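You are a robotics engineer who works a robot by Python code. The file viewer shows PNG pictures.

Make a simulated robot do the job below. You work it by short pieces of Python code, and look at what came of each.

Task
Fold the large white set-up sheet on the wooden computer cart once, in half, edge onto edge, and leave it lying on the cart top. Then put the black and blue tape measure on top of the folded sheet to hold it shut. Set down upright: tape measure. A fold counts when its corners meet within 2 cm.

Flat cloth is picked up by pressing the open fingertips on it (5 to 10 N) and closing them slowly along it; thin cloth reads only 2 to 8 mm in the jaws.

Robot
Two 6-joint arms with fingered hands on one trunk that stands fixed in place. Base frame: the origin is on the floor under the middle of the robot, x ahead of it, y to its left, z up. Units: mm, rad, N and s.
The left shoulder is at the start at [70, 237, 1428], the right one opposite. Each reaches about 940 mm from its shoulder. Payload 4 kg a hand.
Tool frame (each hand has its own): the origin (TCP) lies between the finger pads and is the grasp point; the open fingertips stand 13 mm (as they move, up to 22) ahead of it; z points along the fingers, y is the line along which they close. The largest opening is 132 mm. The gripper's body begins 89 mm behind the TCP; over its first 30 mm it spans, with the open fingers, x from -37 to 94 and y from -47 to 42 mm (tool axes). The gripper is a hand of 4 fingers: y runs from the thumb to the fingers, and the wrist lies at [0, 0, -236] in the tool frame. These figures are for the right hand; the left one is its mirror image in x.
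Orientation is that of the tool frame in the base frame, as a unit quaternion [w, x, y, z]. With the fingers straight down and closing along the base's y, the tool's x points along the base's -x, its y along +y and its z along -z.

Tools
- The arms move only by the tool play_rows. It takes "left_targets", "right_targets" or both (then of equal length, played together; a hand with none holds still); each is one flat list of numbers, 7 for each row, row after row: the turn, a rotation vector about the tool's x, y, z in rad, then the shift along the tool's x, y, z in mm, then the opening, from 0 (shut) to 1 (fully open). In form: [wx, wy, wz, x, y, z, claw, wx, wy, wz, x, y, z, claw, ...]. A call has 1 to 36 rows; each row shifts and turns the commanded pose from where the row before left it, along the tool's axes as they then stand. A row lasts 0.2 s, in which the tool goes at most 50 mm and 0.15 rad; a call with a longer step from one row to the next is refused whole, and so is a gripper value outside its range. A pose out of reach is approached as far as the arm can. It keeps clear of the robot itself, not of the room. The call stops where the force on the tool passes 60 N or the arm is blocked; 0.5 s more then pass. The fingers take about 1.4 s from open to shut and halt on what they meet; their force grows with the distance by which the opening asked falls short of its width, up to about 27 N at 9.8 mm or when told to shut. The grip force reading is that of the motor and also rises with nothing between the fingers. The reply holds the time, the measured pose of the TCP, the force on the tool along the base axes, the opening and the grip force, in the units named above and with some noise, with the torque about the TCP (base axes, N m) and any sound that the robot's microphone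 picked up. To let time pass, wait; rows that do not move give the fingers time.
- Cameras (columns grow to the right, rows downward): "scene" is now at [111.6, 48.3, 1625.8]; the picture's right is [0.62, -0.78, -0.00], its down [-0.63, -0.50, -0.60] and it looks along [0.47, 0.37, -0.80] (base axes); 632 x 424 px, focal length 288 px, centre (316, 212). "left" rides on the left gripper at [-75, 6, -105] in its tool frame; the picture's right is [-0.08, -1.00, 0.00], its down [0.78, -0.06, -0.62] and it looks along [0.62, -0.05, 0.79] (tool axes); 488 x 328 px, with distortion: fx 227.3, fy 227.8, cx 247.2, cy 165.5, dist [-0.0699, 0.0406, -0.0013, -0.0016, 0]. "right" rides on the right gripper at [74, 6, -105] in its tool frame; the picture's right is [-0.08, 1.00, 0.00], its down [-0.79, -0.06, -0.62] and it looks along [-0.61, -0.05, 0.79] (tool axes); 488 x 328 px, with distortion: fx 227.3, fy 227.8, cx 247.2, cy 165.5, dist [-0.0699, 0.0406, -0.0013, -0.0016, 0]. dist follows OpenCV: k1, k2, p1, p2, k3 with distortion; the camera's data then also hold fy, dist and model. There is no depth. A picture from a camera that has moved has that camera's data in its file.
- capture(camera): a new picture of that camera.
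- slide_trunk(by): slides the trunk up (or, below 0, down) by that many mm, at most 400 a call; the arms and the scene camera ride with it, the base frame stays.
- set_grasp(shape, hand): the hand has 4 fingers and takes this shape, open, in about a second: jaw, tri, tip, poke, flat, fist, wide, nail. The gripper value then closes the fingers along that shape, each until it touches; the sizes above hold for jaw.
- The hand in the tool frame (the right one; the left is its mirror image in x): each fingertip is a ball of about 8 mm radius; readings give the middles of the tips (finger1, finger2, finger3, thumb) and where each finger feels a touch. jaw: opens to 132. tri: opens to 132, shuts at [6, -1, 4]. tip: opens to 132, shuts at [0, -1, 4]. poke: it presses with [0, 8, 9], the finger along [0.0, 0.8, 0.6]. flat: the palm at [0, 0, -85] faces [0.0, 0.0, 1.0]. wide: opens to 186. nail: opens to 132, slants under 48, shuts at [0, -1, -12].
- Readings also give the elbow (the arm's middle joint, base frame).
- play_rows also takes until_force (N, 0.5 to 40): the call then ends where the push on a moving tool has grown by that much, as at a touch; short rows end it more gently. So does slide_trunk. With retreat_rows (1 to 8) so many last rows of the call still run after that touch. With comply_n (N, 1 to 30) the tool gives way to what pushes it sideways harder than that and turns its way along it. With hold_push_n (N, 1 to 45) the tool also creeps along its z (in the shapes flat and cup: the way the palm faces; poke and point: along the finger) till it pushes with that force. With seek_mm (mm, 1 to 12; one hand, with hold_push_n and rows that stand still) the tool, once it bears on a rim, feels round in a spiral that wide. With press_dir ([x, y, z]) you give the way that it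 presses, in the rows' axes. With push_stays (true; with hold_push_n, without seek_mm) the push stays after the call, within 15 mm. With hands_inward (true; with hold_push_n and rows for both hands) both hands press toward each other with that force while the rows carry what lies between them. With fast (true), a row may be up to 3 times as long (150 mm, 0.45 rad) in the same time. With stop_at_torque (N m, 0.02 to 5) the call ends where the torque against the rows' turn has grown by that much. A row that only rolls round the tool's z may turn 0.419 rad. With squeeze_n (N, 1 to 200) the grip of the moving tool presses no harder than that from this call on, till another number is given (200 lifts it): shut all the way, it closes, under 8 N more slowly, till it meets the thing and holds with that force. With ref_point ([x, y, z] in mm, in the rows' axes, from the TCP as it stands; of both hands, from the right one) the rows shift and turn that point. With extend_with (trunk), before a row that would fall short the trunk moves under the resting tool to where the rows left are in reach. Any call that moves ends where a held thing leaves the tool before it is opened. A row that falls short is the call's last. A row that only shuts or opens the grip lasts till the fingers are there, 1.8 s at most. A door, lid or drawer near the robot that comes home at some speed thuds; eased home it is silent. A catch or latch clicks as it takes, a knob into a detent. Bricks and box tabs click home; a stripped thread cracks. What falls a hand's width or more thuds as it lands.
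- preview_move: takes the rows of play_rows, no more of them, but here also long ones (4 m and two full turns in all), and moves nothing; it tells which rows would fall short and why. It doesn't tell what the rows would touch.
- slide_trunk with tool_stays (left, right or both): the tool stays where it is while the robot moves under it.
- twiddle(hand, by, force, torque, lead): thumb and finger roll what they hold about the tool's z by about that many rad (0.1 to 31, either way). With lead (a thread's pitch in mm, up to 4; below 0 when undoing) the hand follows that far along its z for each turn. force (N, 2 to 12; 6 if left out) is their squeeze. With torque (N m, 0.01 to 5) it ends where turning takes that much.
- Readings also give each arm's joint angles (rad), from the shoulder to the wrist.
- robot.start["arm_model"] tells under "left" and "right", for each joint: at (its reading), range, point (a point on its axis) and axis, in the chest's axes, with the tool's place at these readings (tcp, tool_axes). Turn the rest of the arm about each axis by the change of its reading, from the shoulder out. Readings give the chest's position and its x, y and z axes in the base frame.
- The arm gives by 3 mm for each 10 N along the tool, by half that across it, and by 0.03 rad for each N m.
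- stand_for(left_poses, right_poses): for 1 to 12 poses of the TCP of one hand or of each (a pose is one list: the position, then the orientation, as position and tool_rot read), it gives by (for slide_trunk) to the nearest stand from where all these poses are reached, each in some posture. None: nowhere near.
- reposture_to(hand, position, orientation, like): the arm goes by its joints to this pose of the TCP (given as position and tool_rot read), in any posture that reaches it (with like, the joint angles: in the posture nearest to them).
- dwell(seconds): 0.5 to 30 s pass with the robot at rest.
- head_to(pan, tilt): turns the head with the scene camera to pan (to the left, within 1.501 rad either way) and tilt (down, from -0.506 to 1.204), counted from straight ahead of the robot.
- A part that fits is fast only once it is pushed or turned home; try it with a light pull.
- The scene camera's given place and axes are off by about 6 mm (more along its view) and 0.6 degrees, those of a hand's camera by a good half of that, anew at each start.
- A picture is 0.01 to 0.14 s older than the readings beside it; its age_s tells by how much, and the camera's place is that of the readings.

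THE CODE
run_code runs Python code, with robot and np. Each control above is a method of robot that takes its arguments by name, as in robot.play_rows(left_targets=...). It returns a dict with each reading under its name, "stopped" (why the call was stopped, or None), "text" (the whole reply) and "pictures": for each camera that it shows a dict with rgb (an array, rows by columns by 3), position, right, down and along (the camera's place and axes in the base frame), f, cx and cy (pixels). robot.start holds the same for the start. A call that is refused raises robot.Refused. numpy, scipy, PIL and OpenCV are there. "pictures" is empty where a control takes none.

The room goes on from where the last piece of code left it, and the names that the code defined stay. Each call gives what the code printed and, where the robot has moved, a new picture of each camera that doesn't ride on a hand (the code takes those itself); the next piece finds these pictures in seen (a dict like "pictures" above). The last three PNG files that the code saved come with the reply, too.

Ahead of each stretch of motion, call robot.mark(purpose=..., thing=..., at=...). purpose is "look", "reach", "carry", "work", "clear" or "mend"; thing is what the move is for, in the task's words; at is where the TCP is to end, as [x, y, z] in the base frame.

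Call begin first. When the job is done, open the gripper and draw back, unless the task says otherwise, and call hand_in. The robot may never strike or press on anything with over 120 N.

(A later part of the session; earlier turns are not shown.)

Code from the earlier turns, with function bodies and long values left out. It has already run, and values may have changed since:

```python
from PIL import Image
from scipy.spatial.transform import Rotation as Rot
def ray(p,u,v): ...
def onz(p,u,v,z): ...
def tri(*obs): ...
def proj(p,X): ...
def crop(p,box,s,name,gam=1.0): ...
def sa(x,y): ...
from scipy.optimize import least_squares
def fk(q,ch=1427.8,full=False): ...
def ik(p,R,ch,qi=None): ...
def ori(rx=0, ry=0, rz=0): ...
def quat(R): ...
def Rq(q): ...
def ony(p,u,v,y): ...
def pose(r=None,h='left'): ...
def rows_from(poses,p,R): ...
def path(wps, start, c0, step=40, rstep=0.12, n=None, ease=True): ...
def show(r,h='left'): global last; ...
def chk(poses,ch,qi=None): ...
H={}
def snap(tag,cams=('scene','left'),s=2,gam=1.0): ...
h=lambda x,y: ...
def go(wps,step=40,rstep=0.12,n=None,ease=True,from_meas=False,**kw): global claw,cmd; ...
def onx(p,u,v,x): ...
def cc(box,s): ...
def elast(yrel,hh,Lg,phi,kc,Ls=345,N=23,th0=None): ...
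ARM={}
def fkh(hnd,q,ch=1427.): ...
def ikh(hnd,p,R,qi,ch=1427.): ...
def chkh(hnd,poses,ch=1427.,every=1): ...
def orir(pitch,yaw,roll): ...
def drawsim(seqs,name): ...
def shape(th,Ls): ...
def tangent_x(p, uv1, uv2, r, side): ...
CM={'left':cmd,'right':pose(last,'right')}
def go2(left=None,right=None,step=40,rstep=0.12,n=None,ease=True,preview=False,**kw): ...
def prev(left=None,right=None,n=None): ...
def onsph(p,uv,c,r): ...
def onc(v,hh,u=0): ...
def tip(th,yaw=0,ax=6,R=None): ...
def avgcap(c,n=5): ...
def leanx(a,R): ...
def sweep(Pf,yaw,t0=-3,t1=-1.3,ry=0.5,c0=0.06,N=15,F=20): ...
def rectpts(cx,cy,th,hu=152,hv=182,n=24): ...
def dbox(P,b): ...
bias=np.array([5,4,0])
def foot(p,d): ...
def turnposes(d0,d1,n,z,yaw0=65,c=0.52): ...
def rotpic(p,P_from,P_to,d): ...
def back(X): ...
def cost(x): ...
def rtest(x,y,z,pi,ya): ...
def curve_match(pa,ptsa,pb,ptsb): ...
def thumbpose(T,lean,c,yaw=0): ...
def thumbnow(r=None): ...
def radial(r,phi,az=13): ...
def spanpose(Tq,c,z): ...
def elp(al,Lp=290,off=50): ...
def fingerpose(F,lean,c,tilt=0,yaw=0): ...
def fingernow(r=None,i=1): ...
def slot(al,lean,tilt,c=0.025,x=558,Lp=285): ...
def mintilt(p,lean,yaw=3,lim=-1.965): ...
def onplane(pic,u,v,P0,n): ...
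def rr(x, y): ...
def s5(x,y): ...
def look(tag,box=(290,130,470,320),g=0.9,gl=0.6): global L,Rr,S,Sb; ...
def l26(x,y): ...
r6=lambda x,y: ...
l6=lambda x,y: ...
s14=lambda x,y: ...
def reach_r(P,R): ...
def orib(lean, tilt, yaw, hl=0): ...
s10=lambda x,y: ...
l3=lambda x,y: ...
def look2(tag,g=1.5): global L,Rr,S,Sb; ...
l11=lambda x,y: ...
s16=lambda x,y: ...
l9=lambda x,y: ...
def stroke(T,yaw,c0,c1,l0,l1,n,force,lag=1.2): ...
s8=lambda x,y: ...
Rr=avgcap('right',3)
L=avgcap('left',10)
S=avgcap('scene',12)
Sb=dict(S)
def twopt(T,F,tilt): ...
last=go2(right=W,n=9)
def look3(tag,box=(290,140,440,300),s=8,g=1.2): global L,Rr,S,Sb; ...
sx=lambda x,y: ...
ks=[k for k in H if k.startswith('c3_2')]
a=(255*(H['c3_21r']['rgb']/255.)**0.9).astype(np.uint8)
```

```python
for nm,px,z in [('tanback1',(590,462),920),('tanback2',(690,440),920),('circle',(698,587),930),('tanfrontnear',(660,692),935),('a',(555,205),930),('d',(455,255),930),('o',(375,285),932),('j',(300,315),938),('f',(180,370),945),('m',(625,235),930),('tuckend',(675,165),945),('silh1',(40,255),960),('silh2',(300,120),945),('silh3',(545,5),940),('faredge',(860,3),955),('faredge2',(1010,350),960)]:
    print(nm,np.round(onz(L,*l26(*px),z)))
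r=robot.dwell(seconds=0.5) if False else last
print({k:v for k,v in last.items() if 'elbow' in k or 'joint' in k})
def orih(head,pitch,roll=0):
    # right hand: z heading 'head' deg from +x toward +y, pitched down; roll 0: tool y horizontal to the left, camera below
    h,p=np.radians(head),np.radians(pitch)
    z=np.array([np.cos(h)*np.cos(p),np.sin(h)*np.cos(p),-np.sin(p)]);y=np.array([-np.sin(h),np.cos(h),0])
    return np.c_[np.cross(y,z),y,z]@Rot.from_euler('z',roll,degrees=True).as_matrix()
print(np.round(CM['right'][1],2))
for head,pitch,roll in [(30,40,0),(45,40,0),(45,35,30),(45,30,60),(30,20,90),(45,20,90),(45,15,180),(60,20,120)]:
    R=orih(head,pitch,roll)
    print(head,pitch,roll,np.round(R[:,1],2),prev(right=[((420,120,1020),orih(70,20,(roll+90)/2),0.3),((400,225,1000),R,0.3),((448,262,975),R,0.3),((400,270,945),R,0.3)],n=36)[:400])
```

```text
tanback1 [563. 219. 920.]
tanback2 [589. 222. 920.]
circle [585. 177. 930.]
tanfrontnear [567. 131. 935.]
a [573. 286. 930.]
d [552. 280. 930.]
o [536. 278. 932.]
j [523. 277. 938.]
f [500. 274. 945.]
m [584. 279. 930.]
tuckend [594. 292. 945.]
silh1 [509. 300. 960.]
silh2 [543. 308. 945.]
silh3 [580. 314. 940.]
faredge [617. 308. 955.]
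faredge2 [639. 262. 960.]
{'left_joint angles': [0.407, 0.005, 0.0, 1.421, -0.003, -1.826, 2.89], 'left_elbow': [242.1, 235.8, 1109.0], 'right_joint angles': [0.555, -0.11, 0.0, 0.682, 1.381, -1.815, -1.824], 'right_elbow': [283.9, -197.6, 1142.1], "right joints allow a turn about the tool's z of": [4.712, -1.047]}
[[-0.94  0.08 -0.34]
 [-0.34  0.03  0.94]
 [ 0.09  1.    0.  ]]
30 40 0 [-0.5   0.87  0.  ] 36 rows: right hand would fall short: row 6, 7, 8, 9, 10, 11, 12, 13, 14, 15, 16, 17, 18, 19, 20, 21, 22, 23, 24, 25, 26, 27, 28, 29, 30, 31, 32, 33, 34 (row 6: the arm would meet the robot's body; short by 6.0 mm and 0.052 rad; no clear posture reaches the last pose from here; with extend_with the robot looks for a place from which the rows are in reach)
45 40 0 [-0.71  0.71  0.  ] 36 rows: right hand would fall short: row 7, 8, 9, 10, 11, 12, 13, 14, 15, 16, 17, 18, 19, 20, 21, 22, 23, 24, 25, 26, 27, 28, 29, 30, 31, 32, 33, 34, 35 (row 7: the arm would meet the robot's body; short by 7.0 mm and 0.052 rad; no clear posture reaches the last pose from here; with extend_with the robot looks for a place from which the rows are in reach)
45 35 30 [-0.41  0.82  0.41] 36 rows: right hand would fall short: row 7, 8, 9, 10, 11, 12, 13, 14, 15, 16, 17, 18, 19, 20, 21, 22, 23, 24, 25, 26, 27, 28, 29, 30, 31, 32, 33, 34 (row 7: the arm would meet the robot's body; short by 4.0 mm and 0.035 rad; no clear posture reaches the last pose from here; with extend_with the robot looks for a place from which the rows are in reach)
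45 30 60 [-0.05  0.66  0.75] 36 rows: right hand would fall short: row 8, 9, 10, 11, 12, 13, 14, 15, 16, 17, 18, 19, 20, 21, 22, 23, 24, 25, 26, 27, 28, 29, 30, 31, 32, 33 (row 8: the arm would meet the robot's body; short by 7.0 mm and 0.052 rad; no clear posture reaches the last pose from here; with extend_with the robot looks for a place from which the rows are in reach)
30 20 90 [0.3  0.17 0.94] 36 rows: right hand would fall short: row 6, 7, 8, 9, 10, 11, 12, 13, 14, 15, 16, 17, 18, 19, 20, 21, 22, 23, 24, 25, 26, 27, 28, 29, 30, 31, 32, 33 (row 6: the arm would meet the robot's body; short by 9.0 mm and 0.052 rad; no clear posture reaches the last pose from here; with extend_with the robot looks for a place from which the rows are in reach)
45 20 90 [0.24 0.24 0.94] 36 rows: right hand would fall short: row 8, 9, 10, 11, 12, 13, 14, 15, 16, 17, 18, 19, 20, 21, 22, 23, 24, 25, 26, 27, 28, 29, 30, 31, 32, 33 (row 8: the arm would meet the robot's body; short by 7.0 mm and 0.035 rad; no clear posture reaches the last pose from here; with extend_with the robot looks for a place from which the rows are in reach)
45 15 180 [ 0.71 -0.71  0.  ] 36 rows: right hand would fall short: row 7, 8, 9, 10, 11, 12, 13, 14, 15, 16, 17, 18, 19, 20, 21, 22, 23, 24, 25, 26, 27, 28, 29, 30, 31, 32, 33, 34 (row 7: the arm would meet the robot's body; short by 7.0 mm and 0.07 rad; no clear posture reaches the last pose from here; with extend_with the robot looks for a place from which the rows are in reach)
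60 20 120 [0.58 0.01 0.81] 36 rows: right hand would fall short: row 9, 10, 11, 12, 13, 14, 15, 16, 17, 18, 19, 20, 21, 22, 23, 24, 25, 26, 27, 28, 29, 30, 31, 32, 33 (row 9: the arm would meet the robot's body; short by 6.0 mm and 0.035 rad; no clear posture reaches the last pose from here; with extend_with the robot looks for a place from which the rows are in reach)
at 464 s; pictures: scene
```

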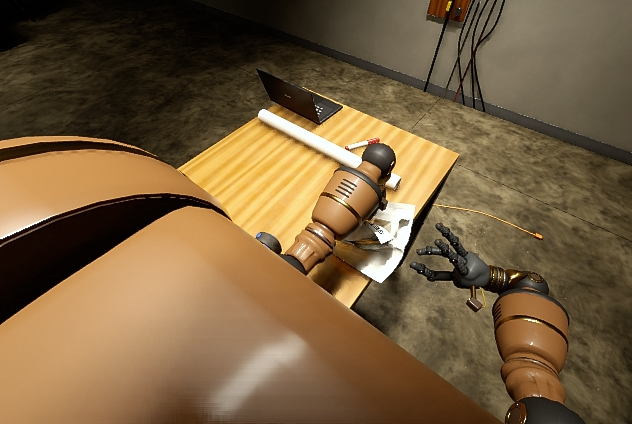

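```python
import re
def pv(**k):
    t=prev(**k)
    return 'OK' if 'every row is in reach' in t else re.sub(r'(\d+, )+(\d+ )',lambda m:m.group(0).split(',')[0]+'..'+m.group(2),t)[:230]
for G in [(490,150,1041),(488,145,1039)]:
  for p,y,ro in [(0,10,-80),(0,20,-75),(-10,10,-70),(-10,20,-70),(-15,15,-70),(-20,10,-70),(0,30,-75),(-10,28,-70)]:
    R=orir(p,y,ro);G=np.array(G,float)
    print(G,p,y,ro,pv(right=[(G-45*R[:,2],R,0.3),(G,R,0.3)],n=16))
```

```text
[ 490.  150. 1041.] 0 10 -80 16 rows: right hand would fall short: row 7..16 (row 7: the arm would meet the robot's body; short by 3.0 mm and 0.017 rad; the last pose is in reach with the trunk moved by -650.0 mm; with extend_with the robot looks for a place 
[ 490.  150. 1041.] 0 20 -75 16 rows: right hand would fall short: row 11..16 (row 11: the arm would meet the robot's body; short by 6.0 mm and 0.0 rad; the last pose is in reach with the trunk moved by -600.0 mm; with extend_with the robot looks for a place 
[ 490.  150. 1041.] -10 10 -70 16 rows: right hand would fall short: row 11..16 (row 11: the arm would meet the robot's body; short by 7.0 mm and 0.035 rad; the last pose is in reach with the trunk moved by -700.0 mm; with extend_with the robot looks for a plac
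[ 490.  150. 1041.] -10 20 -70 16 rows: right hand would fall short: row 15..16 (row 15: the arm would meet the robot's body; short by 10.0 mm and 0.0 rad; the last pose is in reach with the trunk moved by -650.0 mm; with extend_with the robot looks for a place
[ 490.  150. 1041.] -15 15 -70 16 rows: right hand would fall short: row 14..16 (row 14: the arm would meet the robot's body; short by 8.0 mm and 0.0 rad; the last pose is in reach with the trunk moved by -700.0 mm; with extend_with the robot looks for a place 
[ 490.  150. 1041.] -20 10 -70 16 rows: right hand would fall short: row 13..16 (row 13: the arm would meet the robot's body; short by 3.0 mm and 0.0 rad; the last pose is in reach with the trunk moved by -750.0 mm; with extend_with the robot looks for a place 
[ 490.  150. 1041.] 0 30 -75 16 rows: right hand would fall short: row 16 (row 16: the arm would meet the robot's body; short by 8.0 mm and 0.0 rad; the last pose is in reach with the trunk moved by -600.0 mm; with extend_with the robot looks for a place from
[ 490.  150. 1041.] -10 28 -70 16 rows: right hand would fall short: row 9..11 (row 9: the arm is stretched; short by 4.0 mm and 0.017 rad; another posture of the arm reaches the last pose; with extend_with the robot looks for a place from which the rows are in
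[ 488.  145. 1039.] 0 10 -80 16 rows: right hand would fall short: row 8..16 (row 8: the arm would meet the robot's body; short by 6.0 mm and 0.017 rad; the last pose is in reach with the trunk moved by -650.0 mm; with extend_with the robot looks for a place 
[ 488.  145. 1039.] 0 20 -75 16 rows: right hand would fall short: row 11..16 (row 11: the arm would meet the robot's body; short by 6.0 mm and 0.0 rad; the last pose is in reach with the trunk moved by -600.0 mm; with extend_with the robot looks for a place 
[ 488.  145. 1039.] -10 10 -70 16 rows: right hand would fall short: row 11..16 (row 11: the arm would meet the robot's body; short by 5.0 mm and 0.017 rad; the last pose is in reach with the trunk moved by -700.0 mm; with extend_with the robot looks for a plac
[ 488.  145. 1039.] -10 20 -70 16 rows: right hand would fall short: row 15..16 (row 15: the arm would meet the robot's body; short by 10.0 mm and 0.0 rad; the last pose is in reach with the trunk moved by -650.0 mm; with extend_with the robot looks for a place
[ 488.  145. 1039.] -15 15 -70 16 rows: right hand would fall short: row 14..16 (row 14: the arm would meet the robot's body; short by 6.0 mm and 0.0 rad; the last pose is in reach with the trunk moved by -700.0 mm; with extend_with the robot looks for a place 
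[ 488.  145. 1039.] -20 10 -70 16 rows: right hand would fall short: row 14..16 (row 14: the arm would meet the robot's body; short by 11.0 mm and 0.0 rad; the last pose is in reach with the trunk moved by -750.0 mm; with extend_with the robot looks for a place
[ 488.  145. 1039.] 0 30 -75 16 rows: right hand would fall short: row 16 (row 16: the arm would meet the robot's body; short by 7.0 mm and 0.0 rad; the last pose is in reach with the trunk moved by -550.0 mm; with extend_with the robot looks for a place from
[ 488.  145. 1039.] -10 28 -70 16 rows: right hand would fall short: row 10..11 (row 10: the arm is stretched; short by 4.0 mm and 0.017 rad; another posture of the arm reaches the last pose; with extend_with the robot looks for a place from which the rows are
at 464 s; pictures: scene
```

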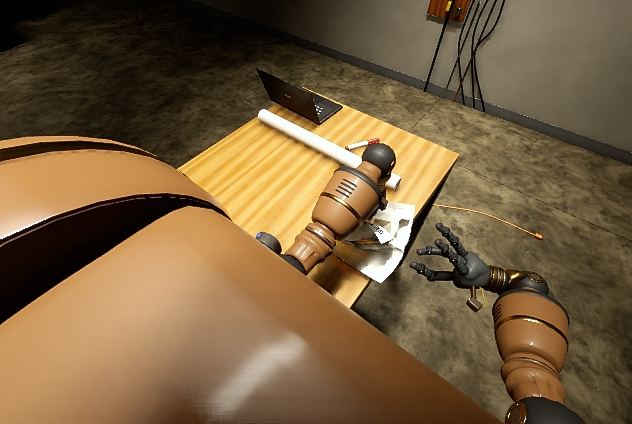

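```python
G=np.array([488,151,1042.])
for (p0,y0,r0),(p1,y1,r1) in [((-5,23,-72),(-10,28,-70)),((-8,20,-72),(-12,26,-70)),((-10,18,-72),(-16,22,-70)),((-14,14,-72),(-20,17,-70))]:
    R0=orir(p0,y0,r0);R1=orir(p1,y1,r1)
    print((p0,y0),(p1,y1),pv(right=[(G-42*R1[:,2],R0,0.3),(G,R1,0.3)],n=16))
R1=orir(-10,28,-70);R0=orir(-5,23,-72)
for E,(p,y,ro) in [((432,116,950),(0,35,-90)),((432,116,950),(-5,28,-90)),((432,116,950),(0,25,-90)),((432,116,935),(3,30,-90)),((432,116,935),(3,22,-90)),((432,116,935),(3,15,-90)),((432,116,935),(3,40,-90))]:
    print(E,p,y,ro,pv(right=[(G-42*R1[:,2],R0,0.3),(G,R1,0.3),((455,130,1005),orir(-6,30,-80),0.3),(E,orir(p,y,ro),0.3)],n=30))
```

```text
(-5, 23) (-10, 28) OK
(-8, 20) (-12, 26) OK
(-10, 18) (-16, 22) 16 rows: right hand would fall short: row 16 (row 16: the arm would meet the robot's body; short by 8.0 mm and 0.017 rad; the last pose is in reach with the trunk moved by -700.0 mm; with extend_with the robot looks for a place fr
(-14, 14) (-20, 17) 16 rows: right hand would fall short: row 14..16 (row 14: the arm would meet the robot's body; short by 9.0 mm and 0.035 rad; the last pose is in reach with the trunk moved by -750.0 mm; with extend_with the robot looks for a plac
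(432, 116, 950) 0 35 -90 30 rows: right hand would fall short: row 18..30 (row 18: the arm would meet the robot's body; short by 7.0 mm and 0.017 rad; the last pose is in reach with the trunk moved by -700.0 mm; with extend_with the robot looks for a plac
(432, 116, 950) -5 28 -90 30 rows: right hand would fall short: row 19..26 (row 19: the arm would meet the robot's body; short by 8.0 mm and 0.017 rad; another posture of the arm reaches the last pose; with extend_with the robot looks for a place from whic
(432, 116, 950) 0 25 -90 30 rows: right hand would fall short: row 18..30 (row 18: the arm would meet the robot's body; short by 9.0 mm and 0.035 rad; the last pose is in reach with the trunk moved by -700.0 mm; with extend_with the robot looks for a plac
(432, 116, 935) 3 30 -90 30 rows: right hand would fall short: row 18..30 (row 18: the arm would meet the robot's body; short by 9.0 mm and 0.035 rad; another posture of the arm reaches the last pose; with extend_with the robot looks for a place from whic
(432, 116, 935) 3 22 -90 30 rows: right hand would fall short: row 16..30 (row 16: the arm would meet the robot's body; short by 4.0 mm and 0.017 rad; the last pose is in reach with the trunk moved by -700.0 mm; with extend_with the robot looks for a plac
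(432, 116, 935) 3 15 -90 30 rows: right hand would fall short: row 15..30 (row 15: the arm would meet the robot's body; short by 8.0 mm and 0.035 rad; the last pose is in reach with the trunk moved by -750.0 mm; with extend_with the robot looks for a plac
(432, 116, 935) 3 40 -90 30 rows: right hand would fall short: row 16..30 (row 16: the arm would meet the robot's body; short by 7.0 mm and 0.017 rad; the last pose is in reach with the trunk moved by -700.0 mm; with extend_with the robot looks for a plac
at 464 s; pictures: scene
```

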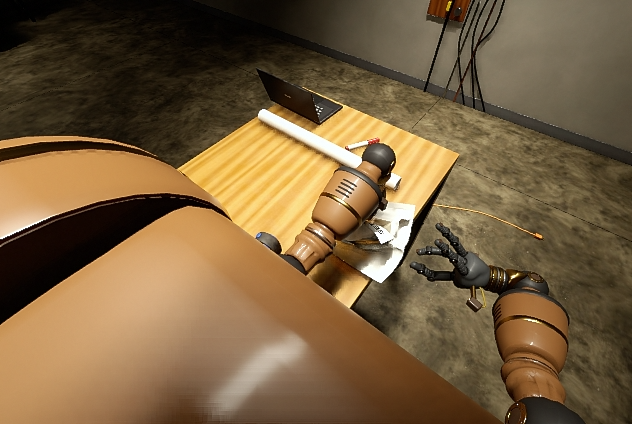

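```python
def q4(R):
    q=Rot.from_matrix(R).as_quat();return [q[3],q[0],q[1],q[2]]
def sf(p,R,h='right'):
    r=robot.stand_for(**{h+'_poses':[list(map(float,p))+list(map(float,q4(R)))]})
    return r
r=sf((470,100,928),orir(10,28,-90));print({k:v for k,v in r.items() if k!='pictures'})
print(ARM['right']['rng'])
qr=last['right_joint angles']
for P,o in [((488,151,1042),(-10,28,-70)),((488,151,1042),(-12,26,-70)),((488,151,1042),(-16,22,-70)),((432,116,935),(3,30,-90)),((432,116,950),(-5,28,-90)),((450,95,928),(10,35,-90)),((470,100,928),(10,28,-90)),((505,115,924),(3,6,-90)),((455,130,1005),(-6,30,-80))]:
    R=orir(*o);q,e=ikh('right',np.array(P,float),R,qr);print(P,o,np.round(q,2),round(e,1),'wrist',np.round(P-236*R[:,2]))
```

```text
{'stopped': None, 'text': 'by: -600.0', 'by': -600.0}
[[-1.15  2.97]
 [-0.4   2.57]
 [ 0.    0.  ]
 [ 0.03  2.51]
 [-2.86  2.86]
 [-2.01  2.01]
 [-3.    3.  ]]
(488, 151, 1042) (-10, 28, -70) [ 0.78 -0.26  0.    0.23  1.41 -1.82 -1.74] 0.0 wrist [ 597.  -54. 1001.]
(488, 151, 1042) (-12, 26, -70) [ 0.71 -0.26  0.    0.32  1.45 -1.82 -1.7 ] 0.0 wrist [589. -56. 993.]
(488, 151, 1042) (-16, 22, -70) [ 0.64 -0.26  0.    0.4   1.53 -1.8  -1.69] 0.0 wrist [573. -59. 977.]
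(432, 116, 935) (3, 30, -90) [ 0.55 -0.22  0.    0.47  1.15 -1.8  -2.13] 0.0 wrist [550. -88. 947.]
(432, 116, 950) (-5, 28, -90) [ 0.62 -0.21  0.    0.27  1.28 -1.81 -2.22] 0.0 wrist [542. -92. 929.]
(450, 95, 928) (10, 35, -90) [ 0.75 -0.2   0.    0.18  1.03 -1.76 -2.26] 0.2 wrist [583. -95. 969.]
(470, 100, 928) (10, 28, -90) [ 0.63 -0.19  0.    0.41  1.1  -1.73 -2.13] 0.0 wrist [ 579. -105.  969.]
(505, 115, 924) (3, 6, -90) [ 0.43 -0.18  0.    0.65  1.36 -1.5  -2.04] 0.0 wrist [ 530. -119.  936.]
(455, 130, 1005) (-6, 30, -80) [ 0.58 -0.25  0.    0.52  1.32 -1.88 -1.83] 0.0 wrist [572. -73. 980.]
at 464 s; pictures: scene
```

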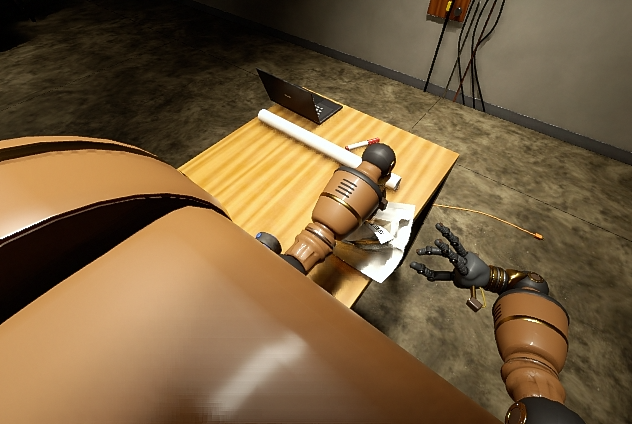

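```python
def rfit(P,pitch,yaw,roll,wp=1.0,wy=1.0,q4min=0.22,marg=0.004):
    P=np.array(P,float)
    def f(x):
        q,e=ikh('right',P,orir(x[0],x[1],roll),[0.6,-0.22,0,0.4,1.3,-1.8,-2.0])
        return np.r_[wp*(x[0]-pitch),wy*(x[1]-yaw),3000*max(0,-q[1]-(0.18+(q[0]-0.43)*0.27)+marg),500*max(0,q4min-q[3]),500*max(0,abs(q[5])-1.97),20*e]
    best=None
    for x0 in [(pitch,yaw),(pitch,yaw+8),(pitch+4,yaw-8)]:
        s=least_squares(f,x0,diff_step=1e-3,x_scale=5)
        if best is None or s.cost<best.cost: best=s
    q,e=ikh('right',P,orir(best.x[0],best.x[1],roll),[0.6,-0.22,0,0.4,1.3,-1.8,-2.0])
    return best.x.round(1),q.round(2),round(e,1),np.round(best.fun[2:],1)
for P,p,y,ro in [((470,140,1025),-12,28,-74),((452,128,1000),-10,28,-80),((440,120,972),-5,28,-86),((433,116,950),0,28,-90),((432,116,935),3,28,-90)]:
    print(P,rfit(P,p,y,ro))
G=np.array([488,151,1042.]);R1=orir(-12,26.5,-70);R0=orir(-8,20,-72)
robot.mark(purpose='reach',thing='set-up sheet',at=[488,151,1042])
r=go2(right=[(G-44*R1[:,2]+[0,0,2],R0,0.32)],n=6)
look3('c4_1')
```

```text
(470, 140, 1025) (array([-12.,  28.]), array([ 0.71, -0.25,  0.  ,  0.27,  1.42, -1.85, -1.82]), np.float64(0.0), array([0., 0., 0., 0.]))
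(452, 128, 1000) (array([-10.5,  28.6]), array([ 0.65, -0.23,  0.  ,  0.32,  1.38, -1.87, -1.94]), np.float64(0.0), array([0., 0., 0., 0.]))
(440, 120, 972) (array([-6.1, 29.1]), array([ 0.6 , -0.22,  0.  ,  0.38,  1.3 , -1.85, -2.06]), np.float64(0.0), array([0.1, 0. , 0. , 0. ]))
(433, 116, 950) (array([-1.9, 29.7]), array([ 0.58, -0.22,  0.  ,  0.4 ,  1.23, -1.82, -2.15]), np.float64(0.0), array([0.1, 0. , 0. , 0. ]))
(432, 116, 935) (array([ 1.3, 29.4]), array([ 0.58, -0.22,  0.  ,  0.4 ,  1.18, -1.79, -2.17]), np.float64(0.0), array([0.1, 0. , 0. , 0. ]))
t 465.7 stopped None
  position [506.0, 113.4, 1034.4]
  tool_rot [-0.244, -0.012, 0.656, 0.714]
  wrist_force [-0.1, -0.7, -0.5]
  wrist_torque [0.02, 0.03, 0.05]
  finger_gap 41.7
  grip_force 0.0
  fingertips [[23.1, 102.1, -12.1], [-0.4, 29.4, 5.4], [-22.6, 102.5, -11.8], [0.2, -30.5, 4.1]]
  joint angles [0.546, -0.202, 0.0, 0.677, 1.463, -1.785, -1.571]
  chest [-1.0, 0.3, 1426.3]
  > right joints allow a turn about the tool's z of: [4.538, -1.396]
at 466 s; pictures: scene, scene.png, left.png, r_rot.png
```

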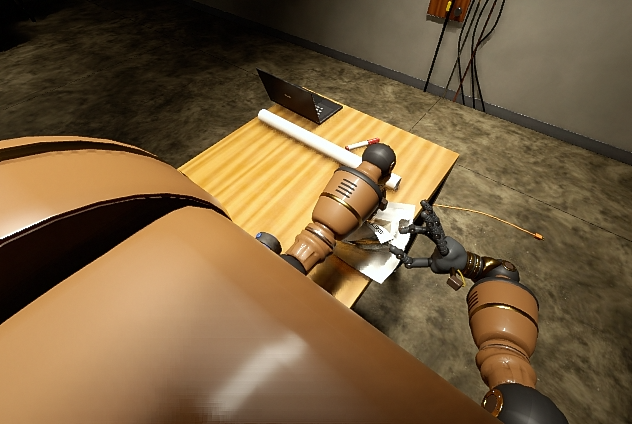

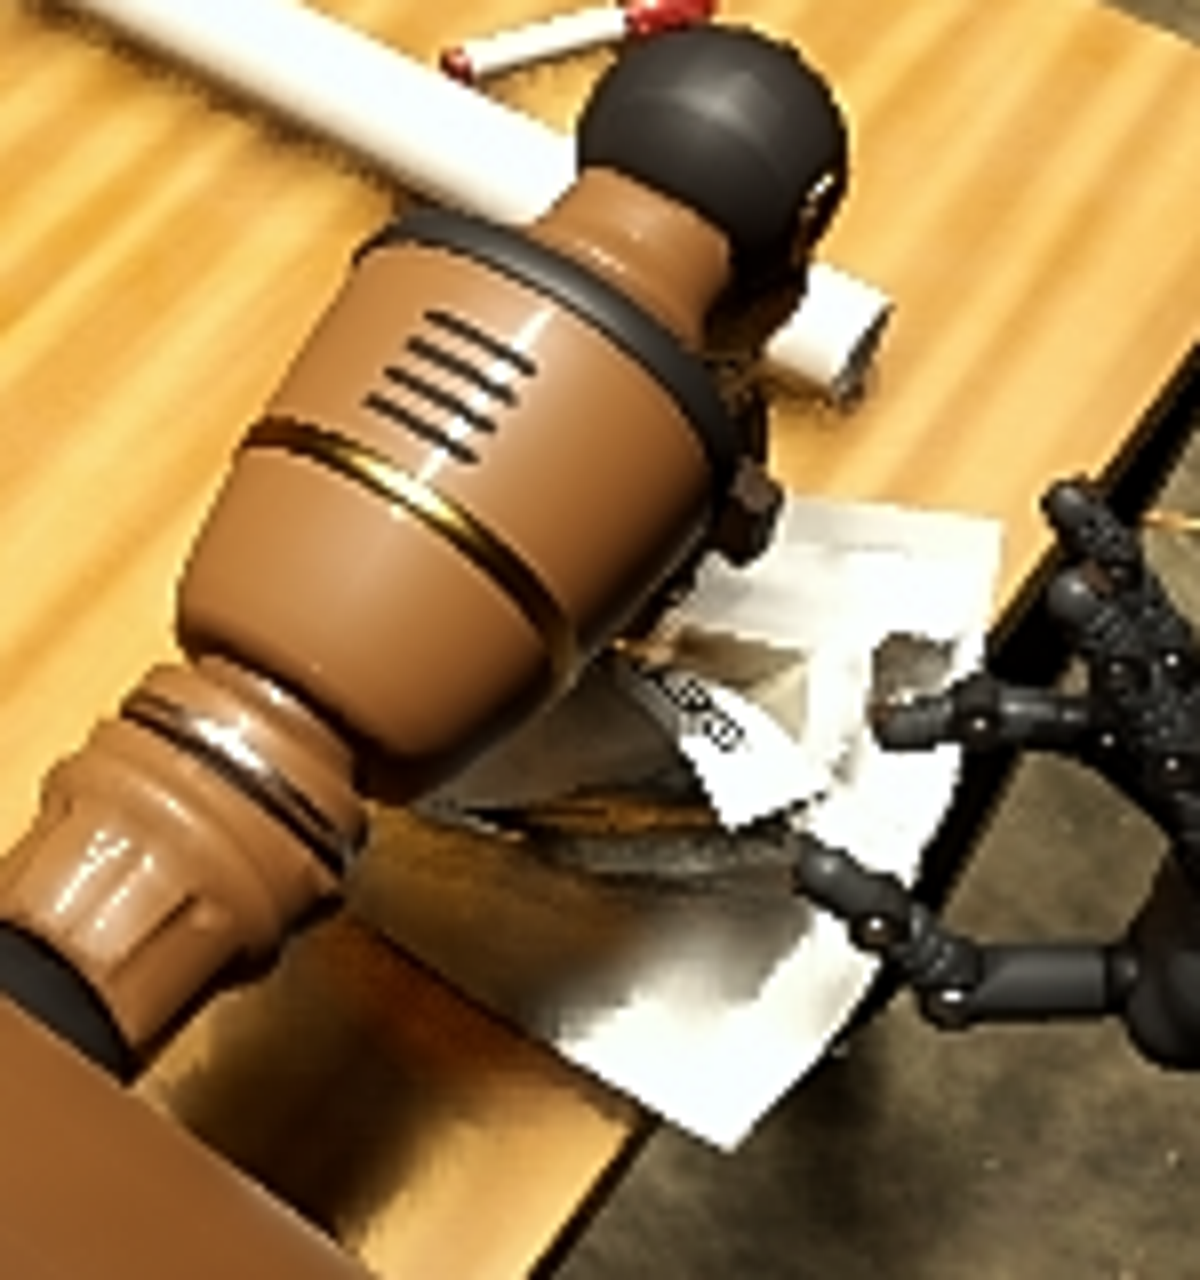

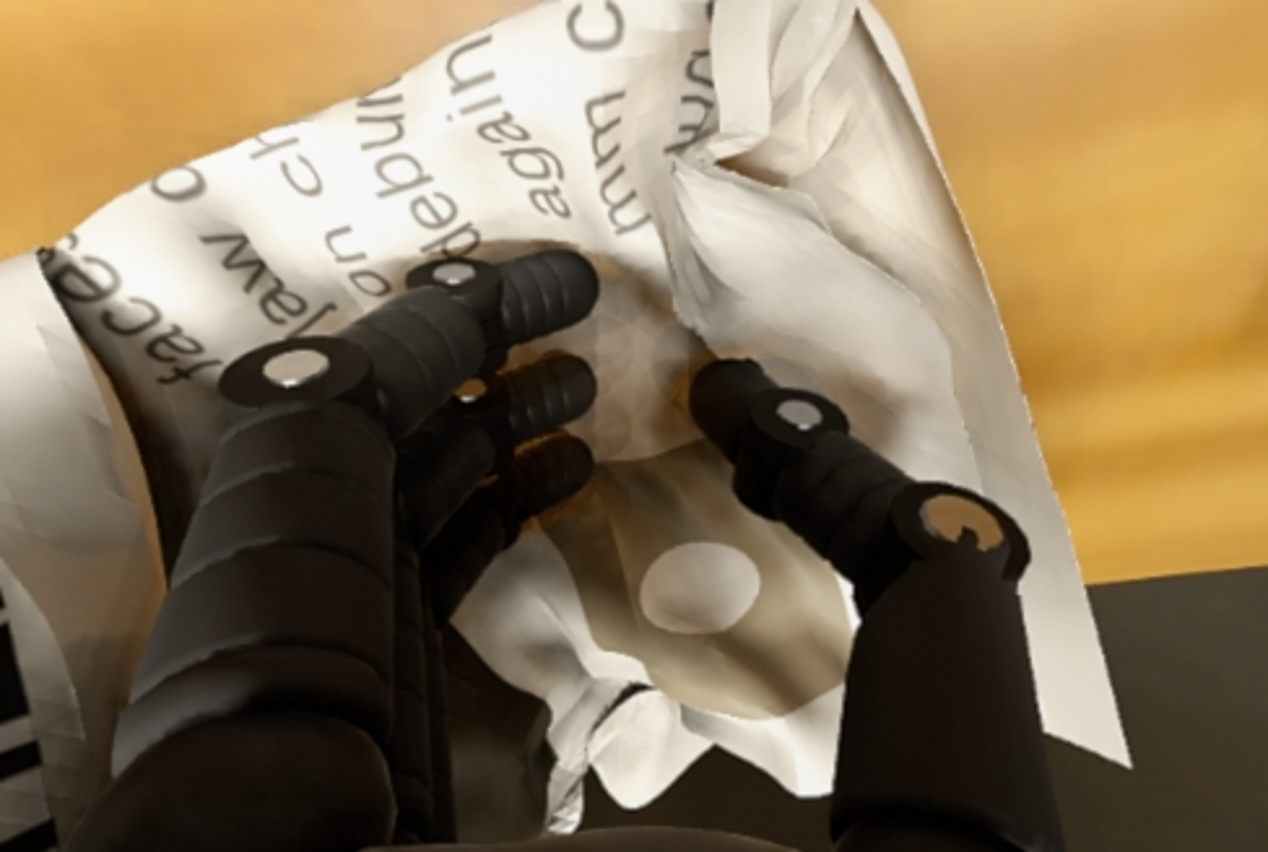

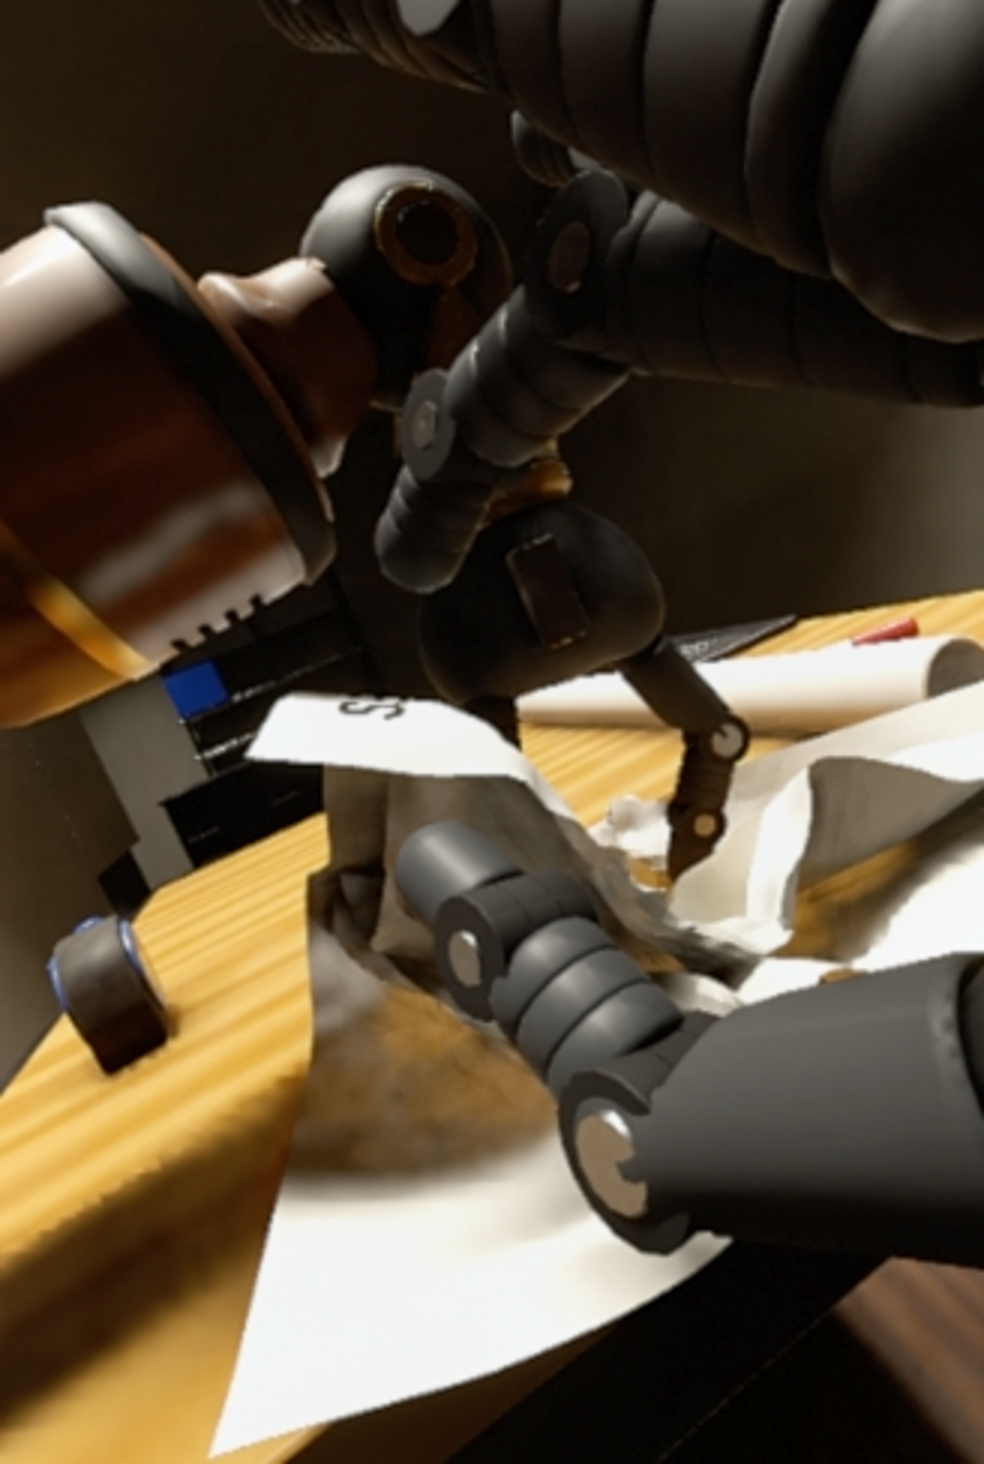

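```python
R0p=H['c4_0r']
print('A-near',tri((Rr,*rr(243,758)),(R0p,*rr(195,573))), tri((Rr,*rr(243,758)),(Sb,*s8(733,832))))
print('B-near',tri((Rr,*rr(208,1457)),(R0p,*rr(42,984))), tri((Rr,*rr(208,1457)),(Sb,*s8(728,1149))))
print('front')
curve_match(Sb,[s8(*p) for p in [(760,822),(790,808),(820,795)]],Rr,[rr(*p) for p in [(243,758),(330,767),(420,776),(520,778),(560,815),(600,860)]])
print('near')
curve_match(Sb,[s8(*p) for p in [(720,805),(705,775),(685,740)]],Rr,[rr(*p) for p in [(243,758),(262,725),(280,697),(300,692)]])
for X in [(488,151,1042),(492,150,1040)]:
    u,v=proj(Rr,X)[0];us,vs=proj(Sb,X)[0]
    print(X,'right',(v+.5)*3,(488-u-.5)*3,'scene',(us+.5-290)*8,(vs+.5-140)*8)
P,Rm=pose(last,'right')
for t in [(0,29.4,5.4),(0,-30.5,4.1)]:
    X=P+Rm@np.array(t);us,vs=proj(Sb,X)[0];print(np.round(X),'scene',(us+.5-290)*8,(vs+.5-140)*8)
```

```text
A-near (array([ 463.39,  148.91, 1045.04]), [np.float64(0.3206799841020286), np.float64(0.3206799841019361)]) (array([ 466.99,  139.3 , 1046.88]), [np.float64(2.8927815508069608), np.float64(2.89278155080701)])
B-near (array([422.55,  95.33, 953.28]), [np.float64(0.3603728966448959), np.float64(0.36037289664477673)]) (array([425.63,  95.58, 956.58]), [np.float64(3.6072952350644822), np.float64(3.6072952350643654)])
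front
[ 488.  138. 1031.] 0.0 22
[ 504.  134. 1023.] 0.1 35
[ 516.  130. 1018.] 0.5 44
near
[ 473.  147. 1052.] 0.1 21
[ 477.  155. 1054.] 0.0 33
[ 482.  166. 1055.] 1.3 44
(488, 151, 1042) right 349.1454448793953 726.4275551345805 scene 727.8461020203822 780.3404494970769
(492, 150, 1040) right 368.82998095425035 727.4326829018108 scene 736.4238075533362 776.7781486773174
[ 514.  118. 1063.] scene 885.5747892326044 742.7073613587168
[ 494.  118. 1006.] scene 811.7425482363128 885.8078442761105
at 466 s; pictures: none, as the robot has not moved
```

```python
print(tri((Rr,*rr(243,758)),(Sb,*s8(722,851))))
curve_match(Sb,[s8(p[0]-11,p[1]+19) for p in [(760,822),(790,808),(820,795)]],Rr,[rr(*p) for p in [(243,758),(330,767),(420,776),(520,778),(560,815),(600,860)]])
G=np.array([487,153,1041.])
x,q,e,v=rfit(G,-12,26.5,-70,q4min=0.18);print(x,q,e,v)
R1=orir(x[0],x[1],-70)
t=pv(right=[(G,R1,0.3)],n=8);print(t)
if t=='OK':
    r=go2(right=[(G,R1,0.28)],n=6)
    look3('c4_2')
```

```text
(array([ 464.3 ,  139.38, 1045.15]), [np.float64(0.28876564500616503), np.float64(0.28876564500616186)])
[ 476.  136. 1039.] 0.0 10
[ 491.  133. 1030.] 0.1 25
[ 505.  129. 1023.] 0.0 37
[-11.9  26.5] [ 0.78 -0.26  0.    0.2   1.44 -1.81 -1.76] 0.0 [0. 0. 0. 0.]
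OK
t 467.3 stopped None
  position [484.8, 154.4, 1041.0]
  tool_rot [-0.306, -0.034, 0.628, 0.715]
  wrist_force [0.1, -0.2, 0.3]
  wrist_torque [0.01, -0.02, 0.0]
  finger_gap 38.4
  grip_force 0.1
  fingertips [[22.4, 98.8, -8.8], [-0.1, 26.1, 5.0], [-22.0, 103.3, -13.5], [0.8, -28.0, 3.3]]
  joint angles [0.719, -0.267, 0.0, 0.305, 1.445, -1.817, -1.707]
  chest [-0.8, 0.4, 1426.4]
  > right joints allow a turn about the tool's z of: [4.712, -1.222]
at 467 s; pictures: scene, scene.png, left.png, r_rot.png
```

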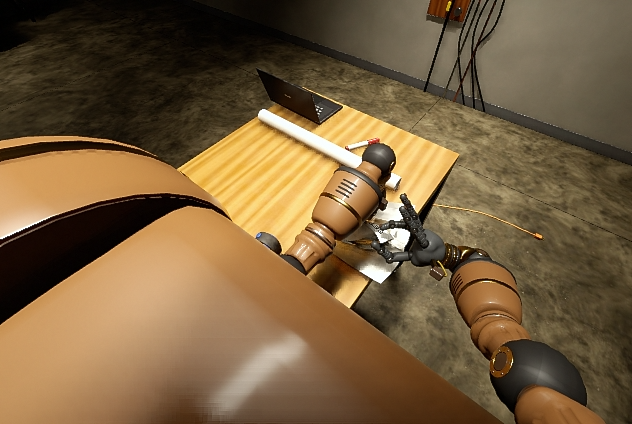

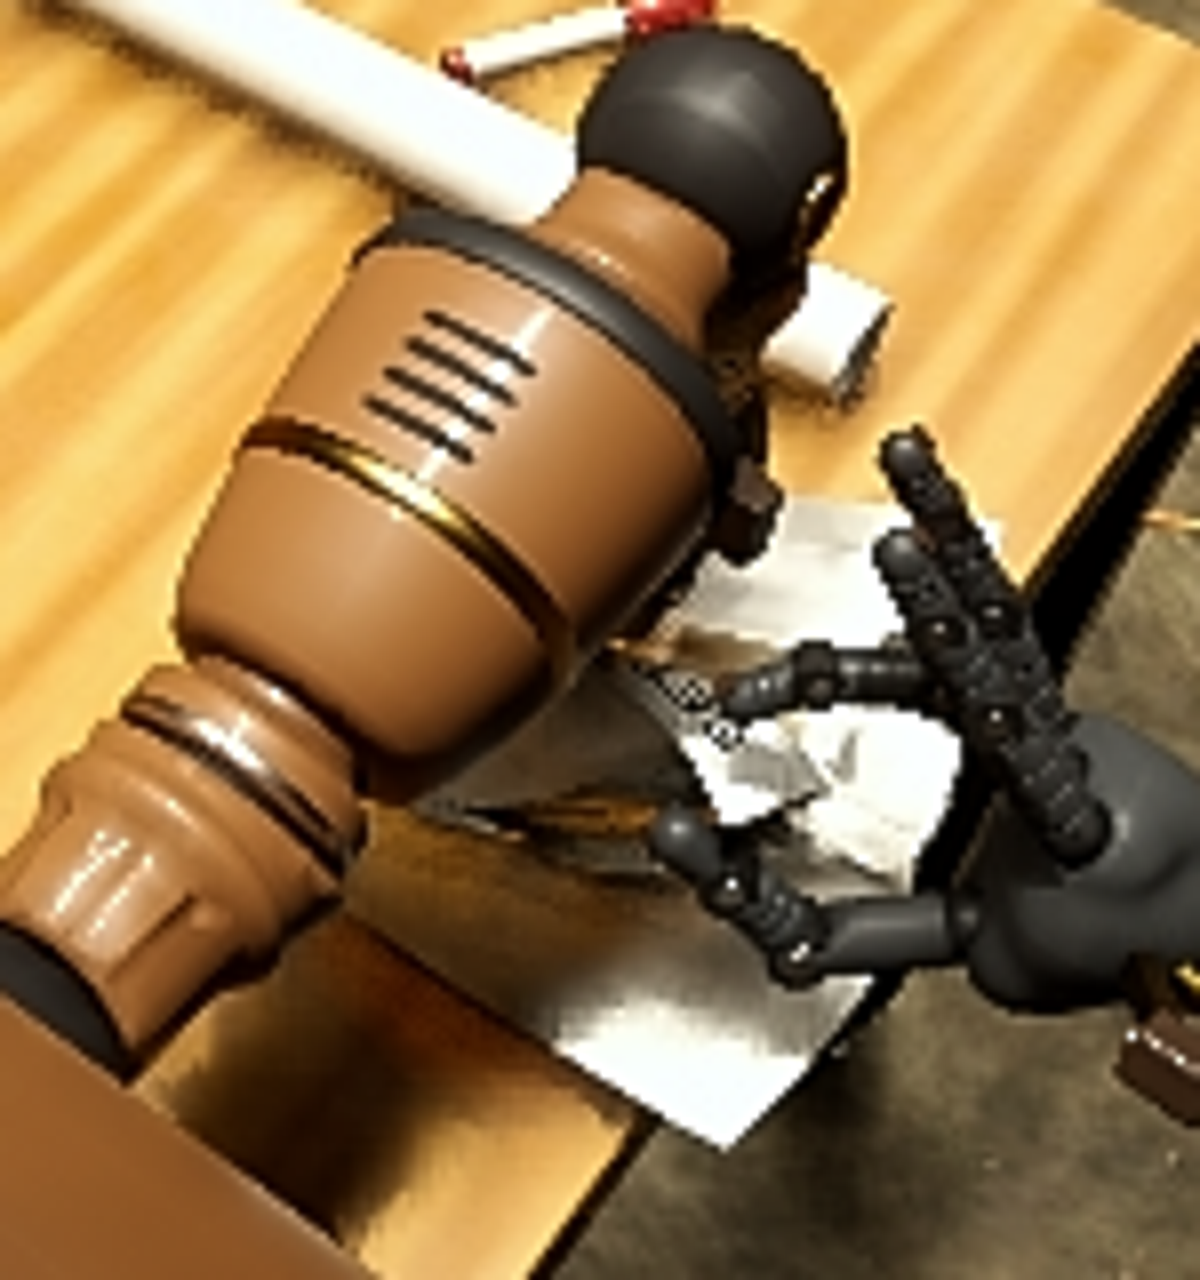

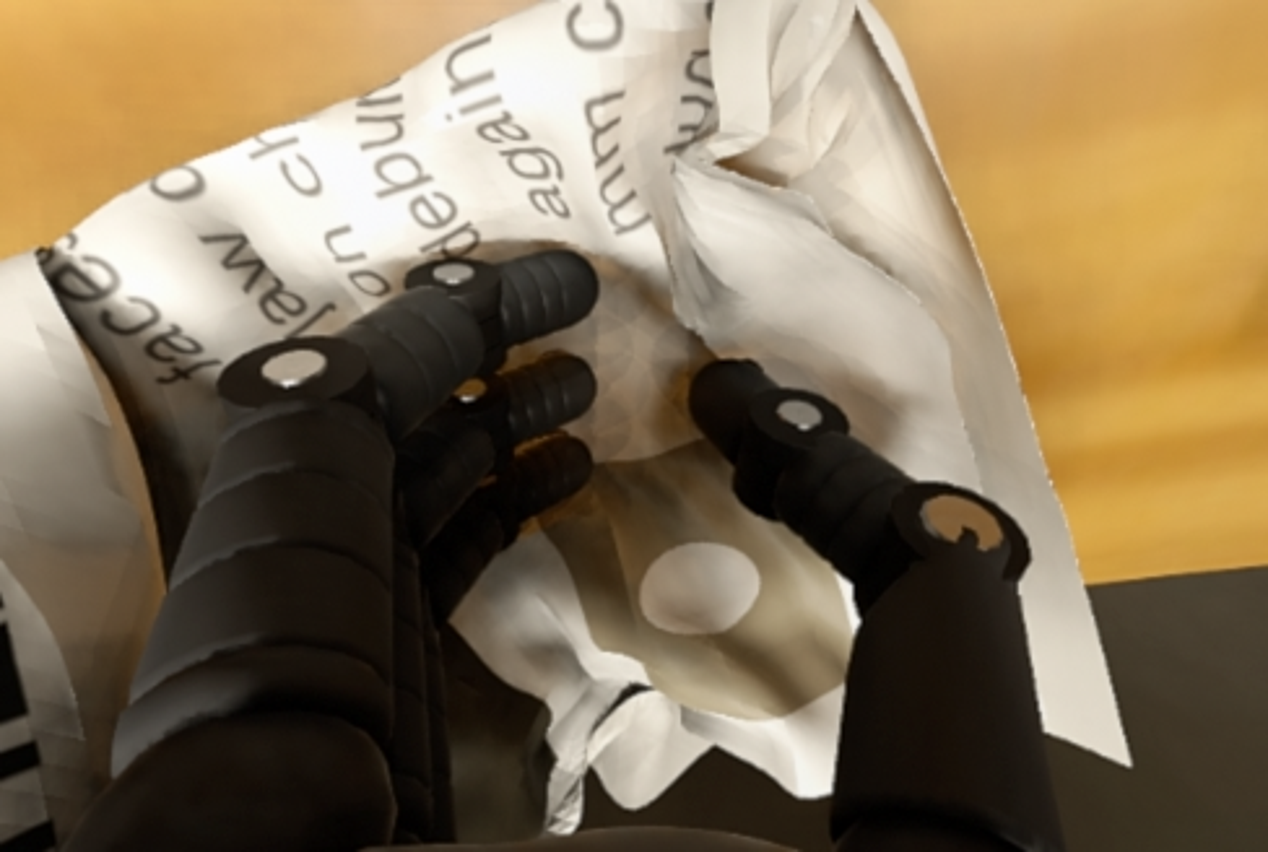

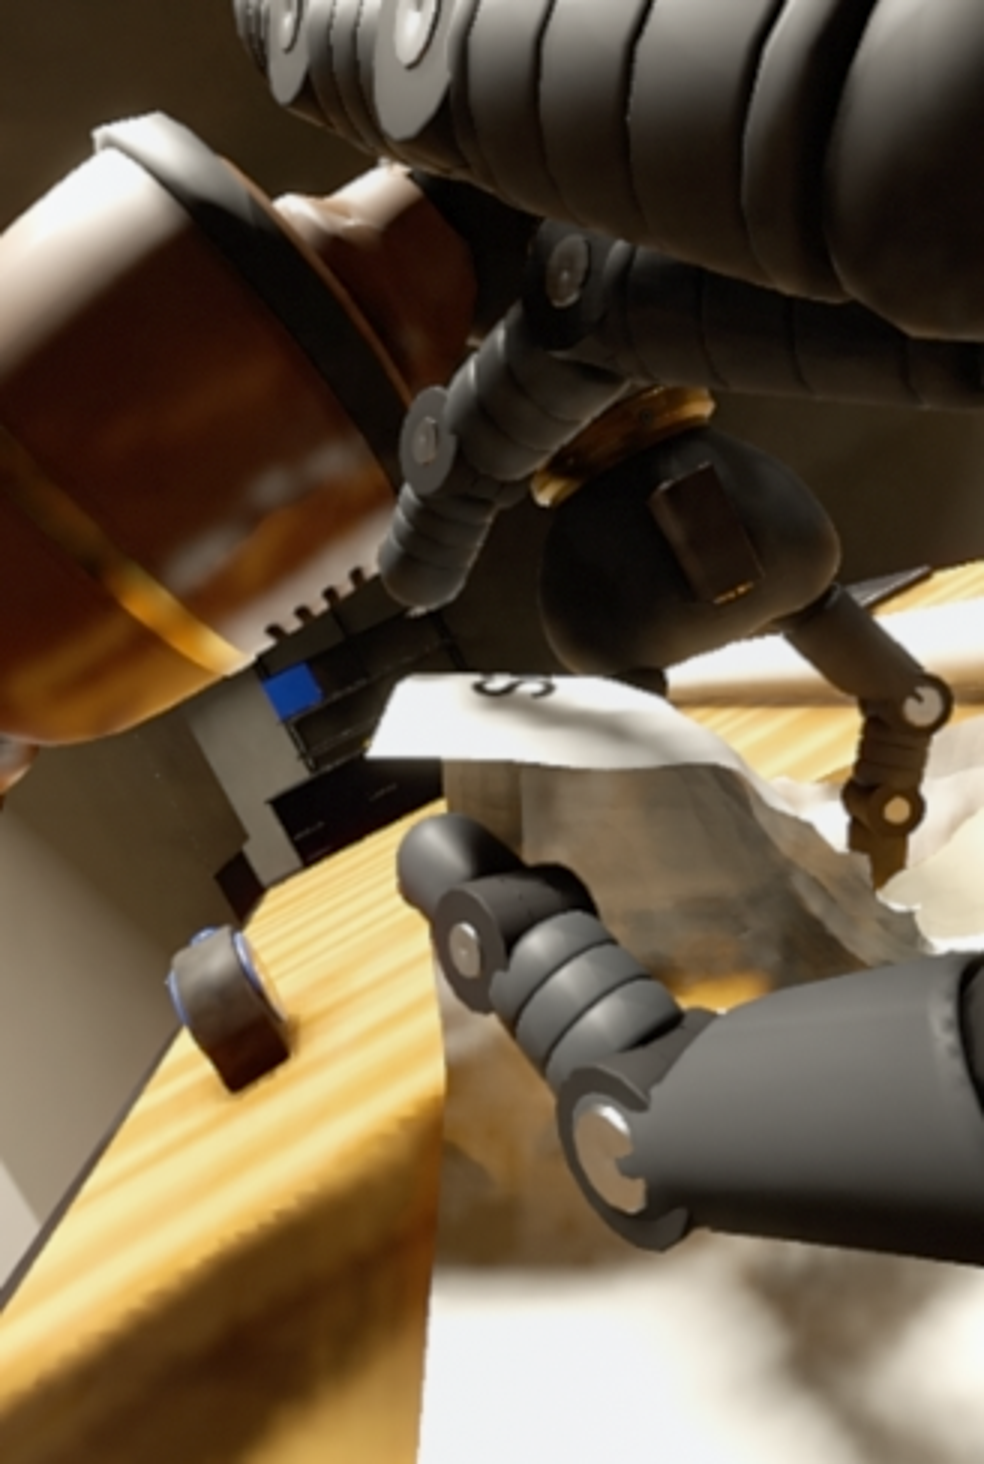

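```python
G=np.array([493,152,1039.])
R1=orir(-12,24.5,-70)
t=pv(right=[(G,R1,0.0)],n=4);print(t)
if t=='OK':
    r=go2(right=[(G,R1,0.16),(G,R1,0.0)],n=4,ease=False,squeeze_n=12)
    r=robot.play_rows(right_targets=[0,0,0,0,0,0,0]*2);show(r,'right')
    look3('c4_3')
```

```text
OK
t 468.8 stopped None
  position [491.9, 151.8, 1038.7]
  tool_rot [-0.296, -0.025, 0.629, 0.718]
  wrist_force [-0.3, -0.5, -0.1]
  wrist_torque [0.01, 0.01, 0.03]
  finger_gap 13.8
  grip_force 0.1
  fingertips [[22.4, 98.8, -8.8], [0.2, 13.2, 5.4], [-22.8, 103.6, -11.8], [0.4, -17.6, 4.0]]
  joint angles [0.738, -0.26, 0.0, 0.264, 1.457, -1.796, -1.733]
  chest [0.1, -0.3, 1426.6]
  > right joints allow a turn about the tool's z of: [4.712, -1.222]
t 469.9 stopped None
  position [492.0, 151.8, 1038.8]
  tool_rot [-0.296, -0.025, 0.629, 0.718]
  wrist_force [-0.1, 1.2, 0.6]
  wrist_torque [0.0, 0.0, 0.0]
  finger_gap 0.1
  grip_force 12.0
  fingertips [[23.9, 97.8, -7.1], [-0.1, 5.4, 7.5], [-23.2, 100.5, -9.2], [0.2, -10.2, 5.4]]
  joint angles [0.738, -0.26, 0.0, 0.264, 1.457, -1.796, -1.733]
  chest [-0.0, -0.3, 1426.6]
  > right joints allow a turn about the tool's z of: [4.712, -1.222]
at 474 s; pictures: scene, scene.png, left.png, r_rot.png
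```

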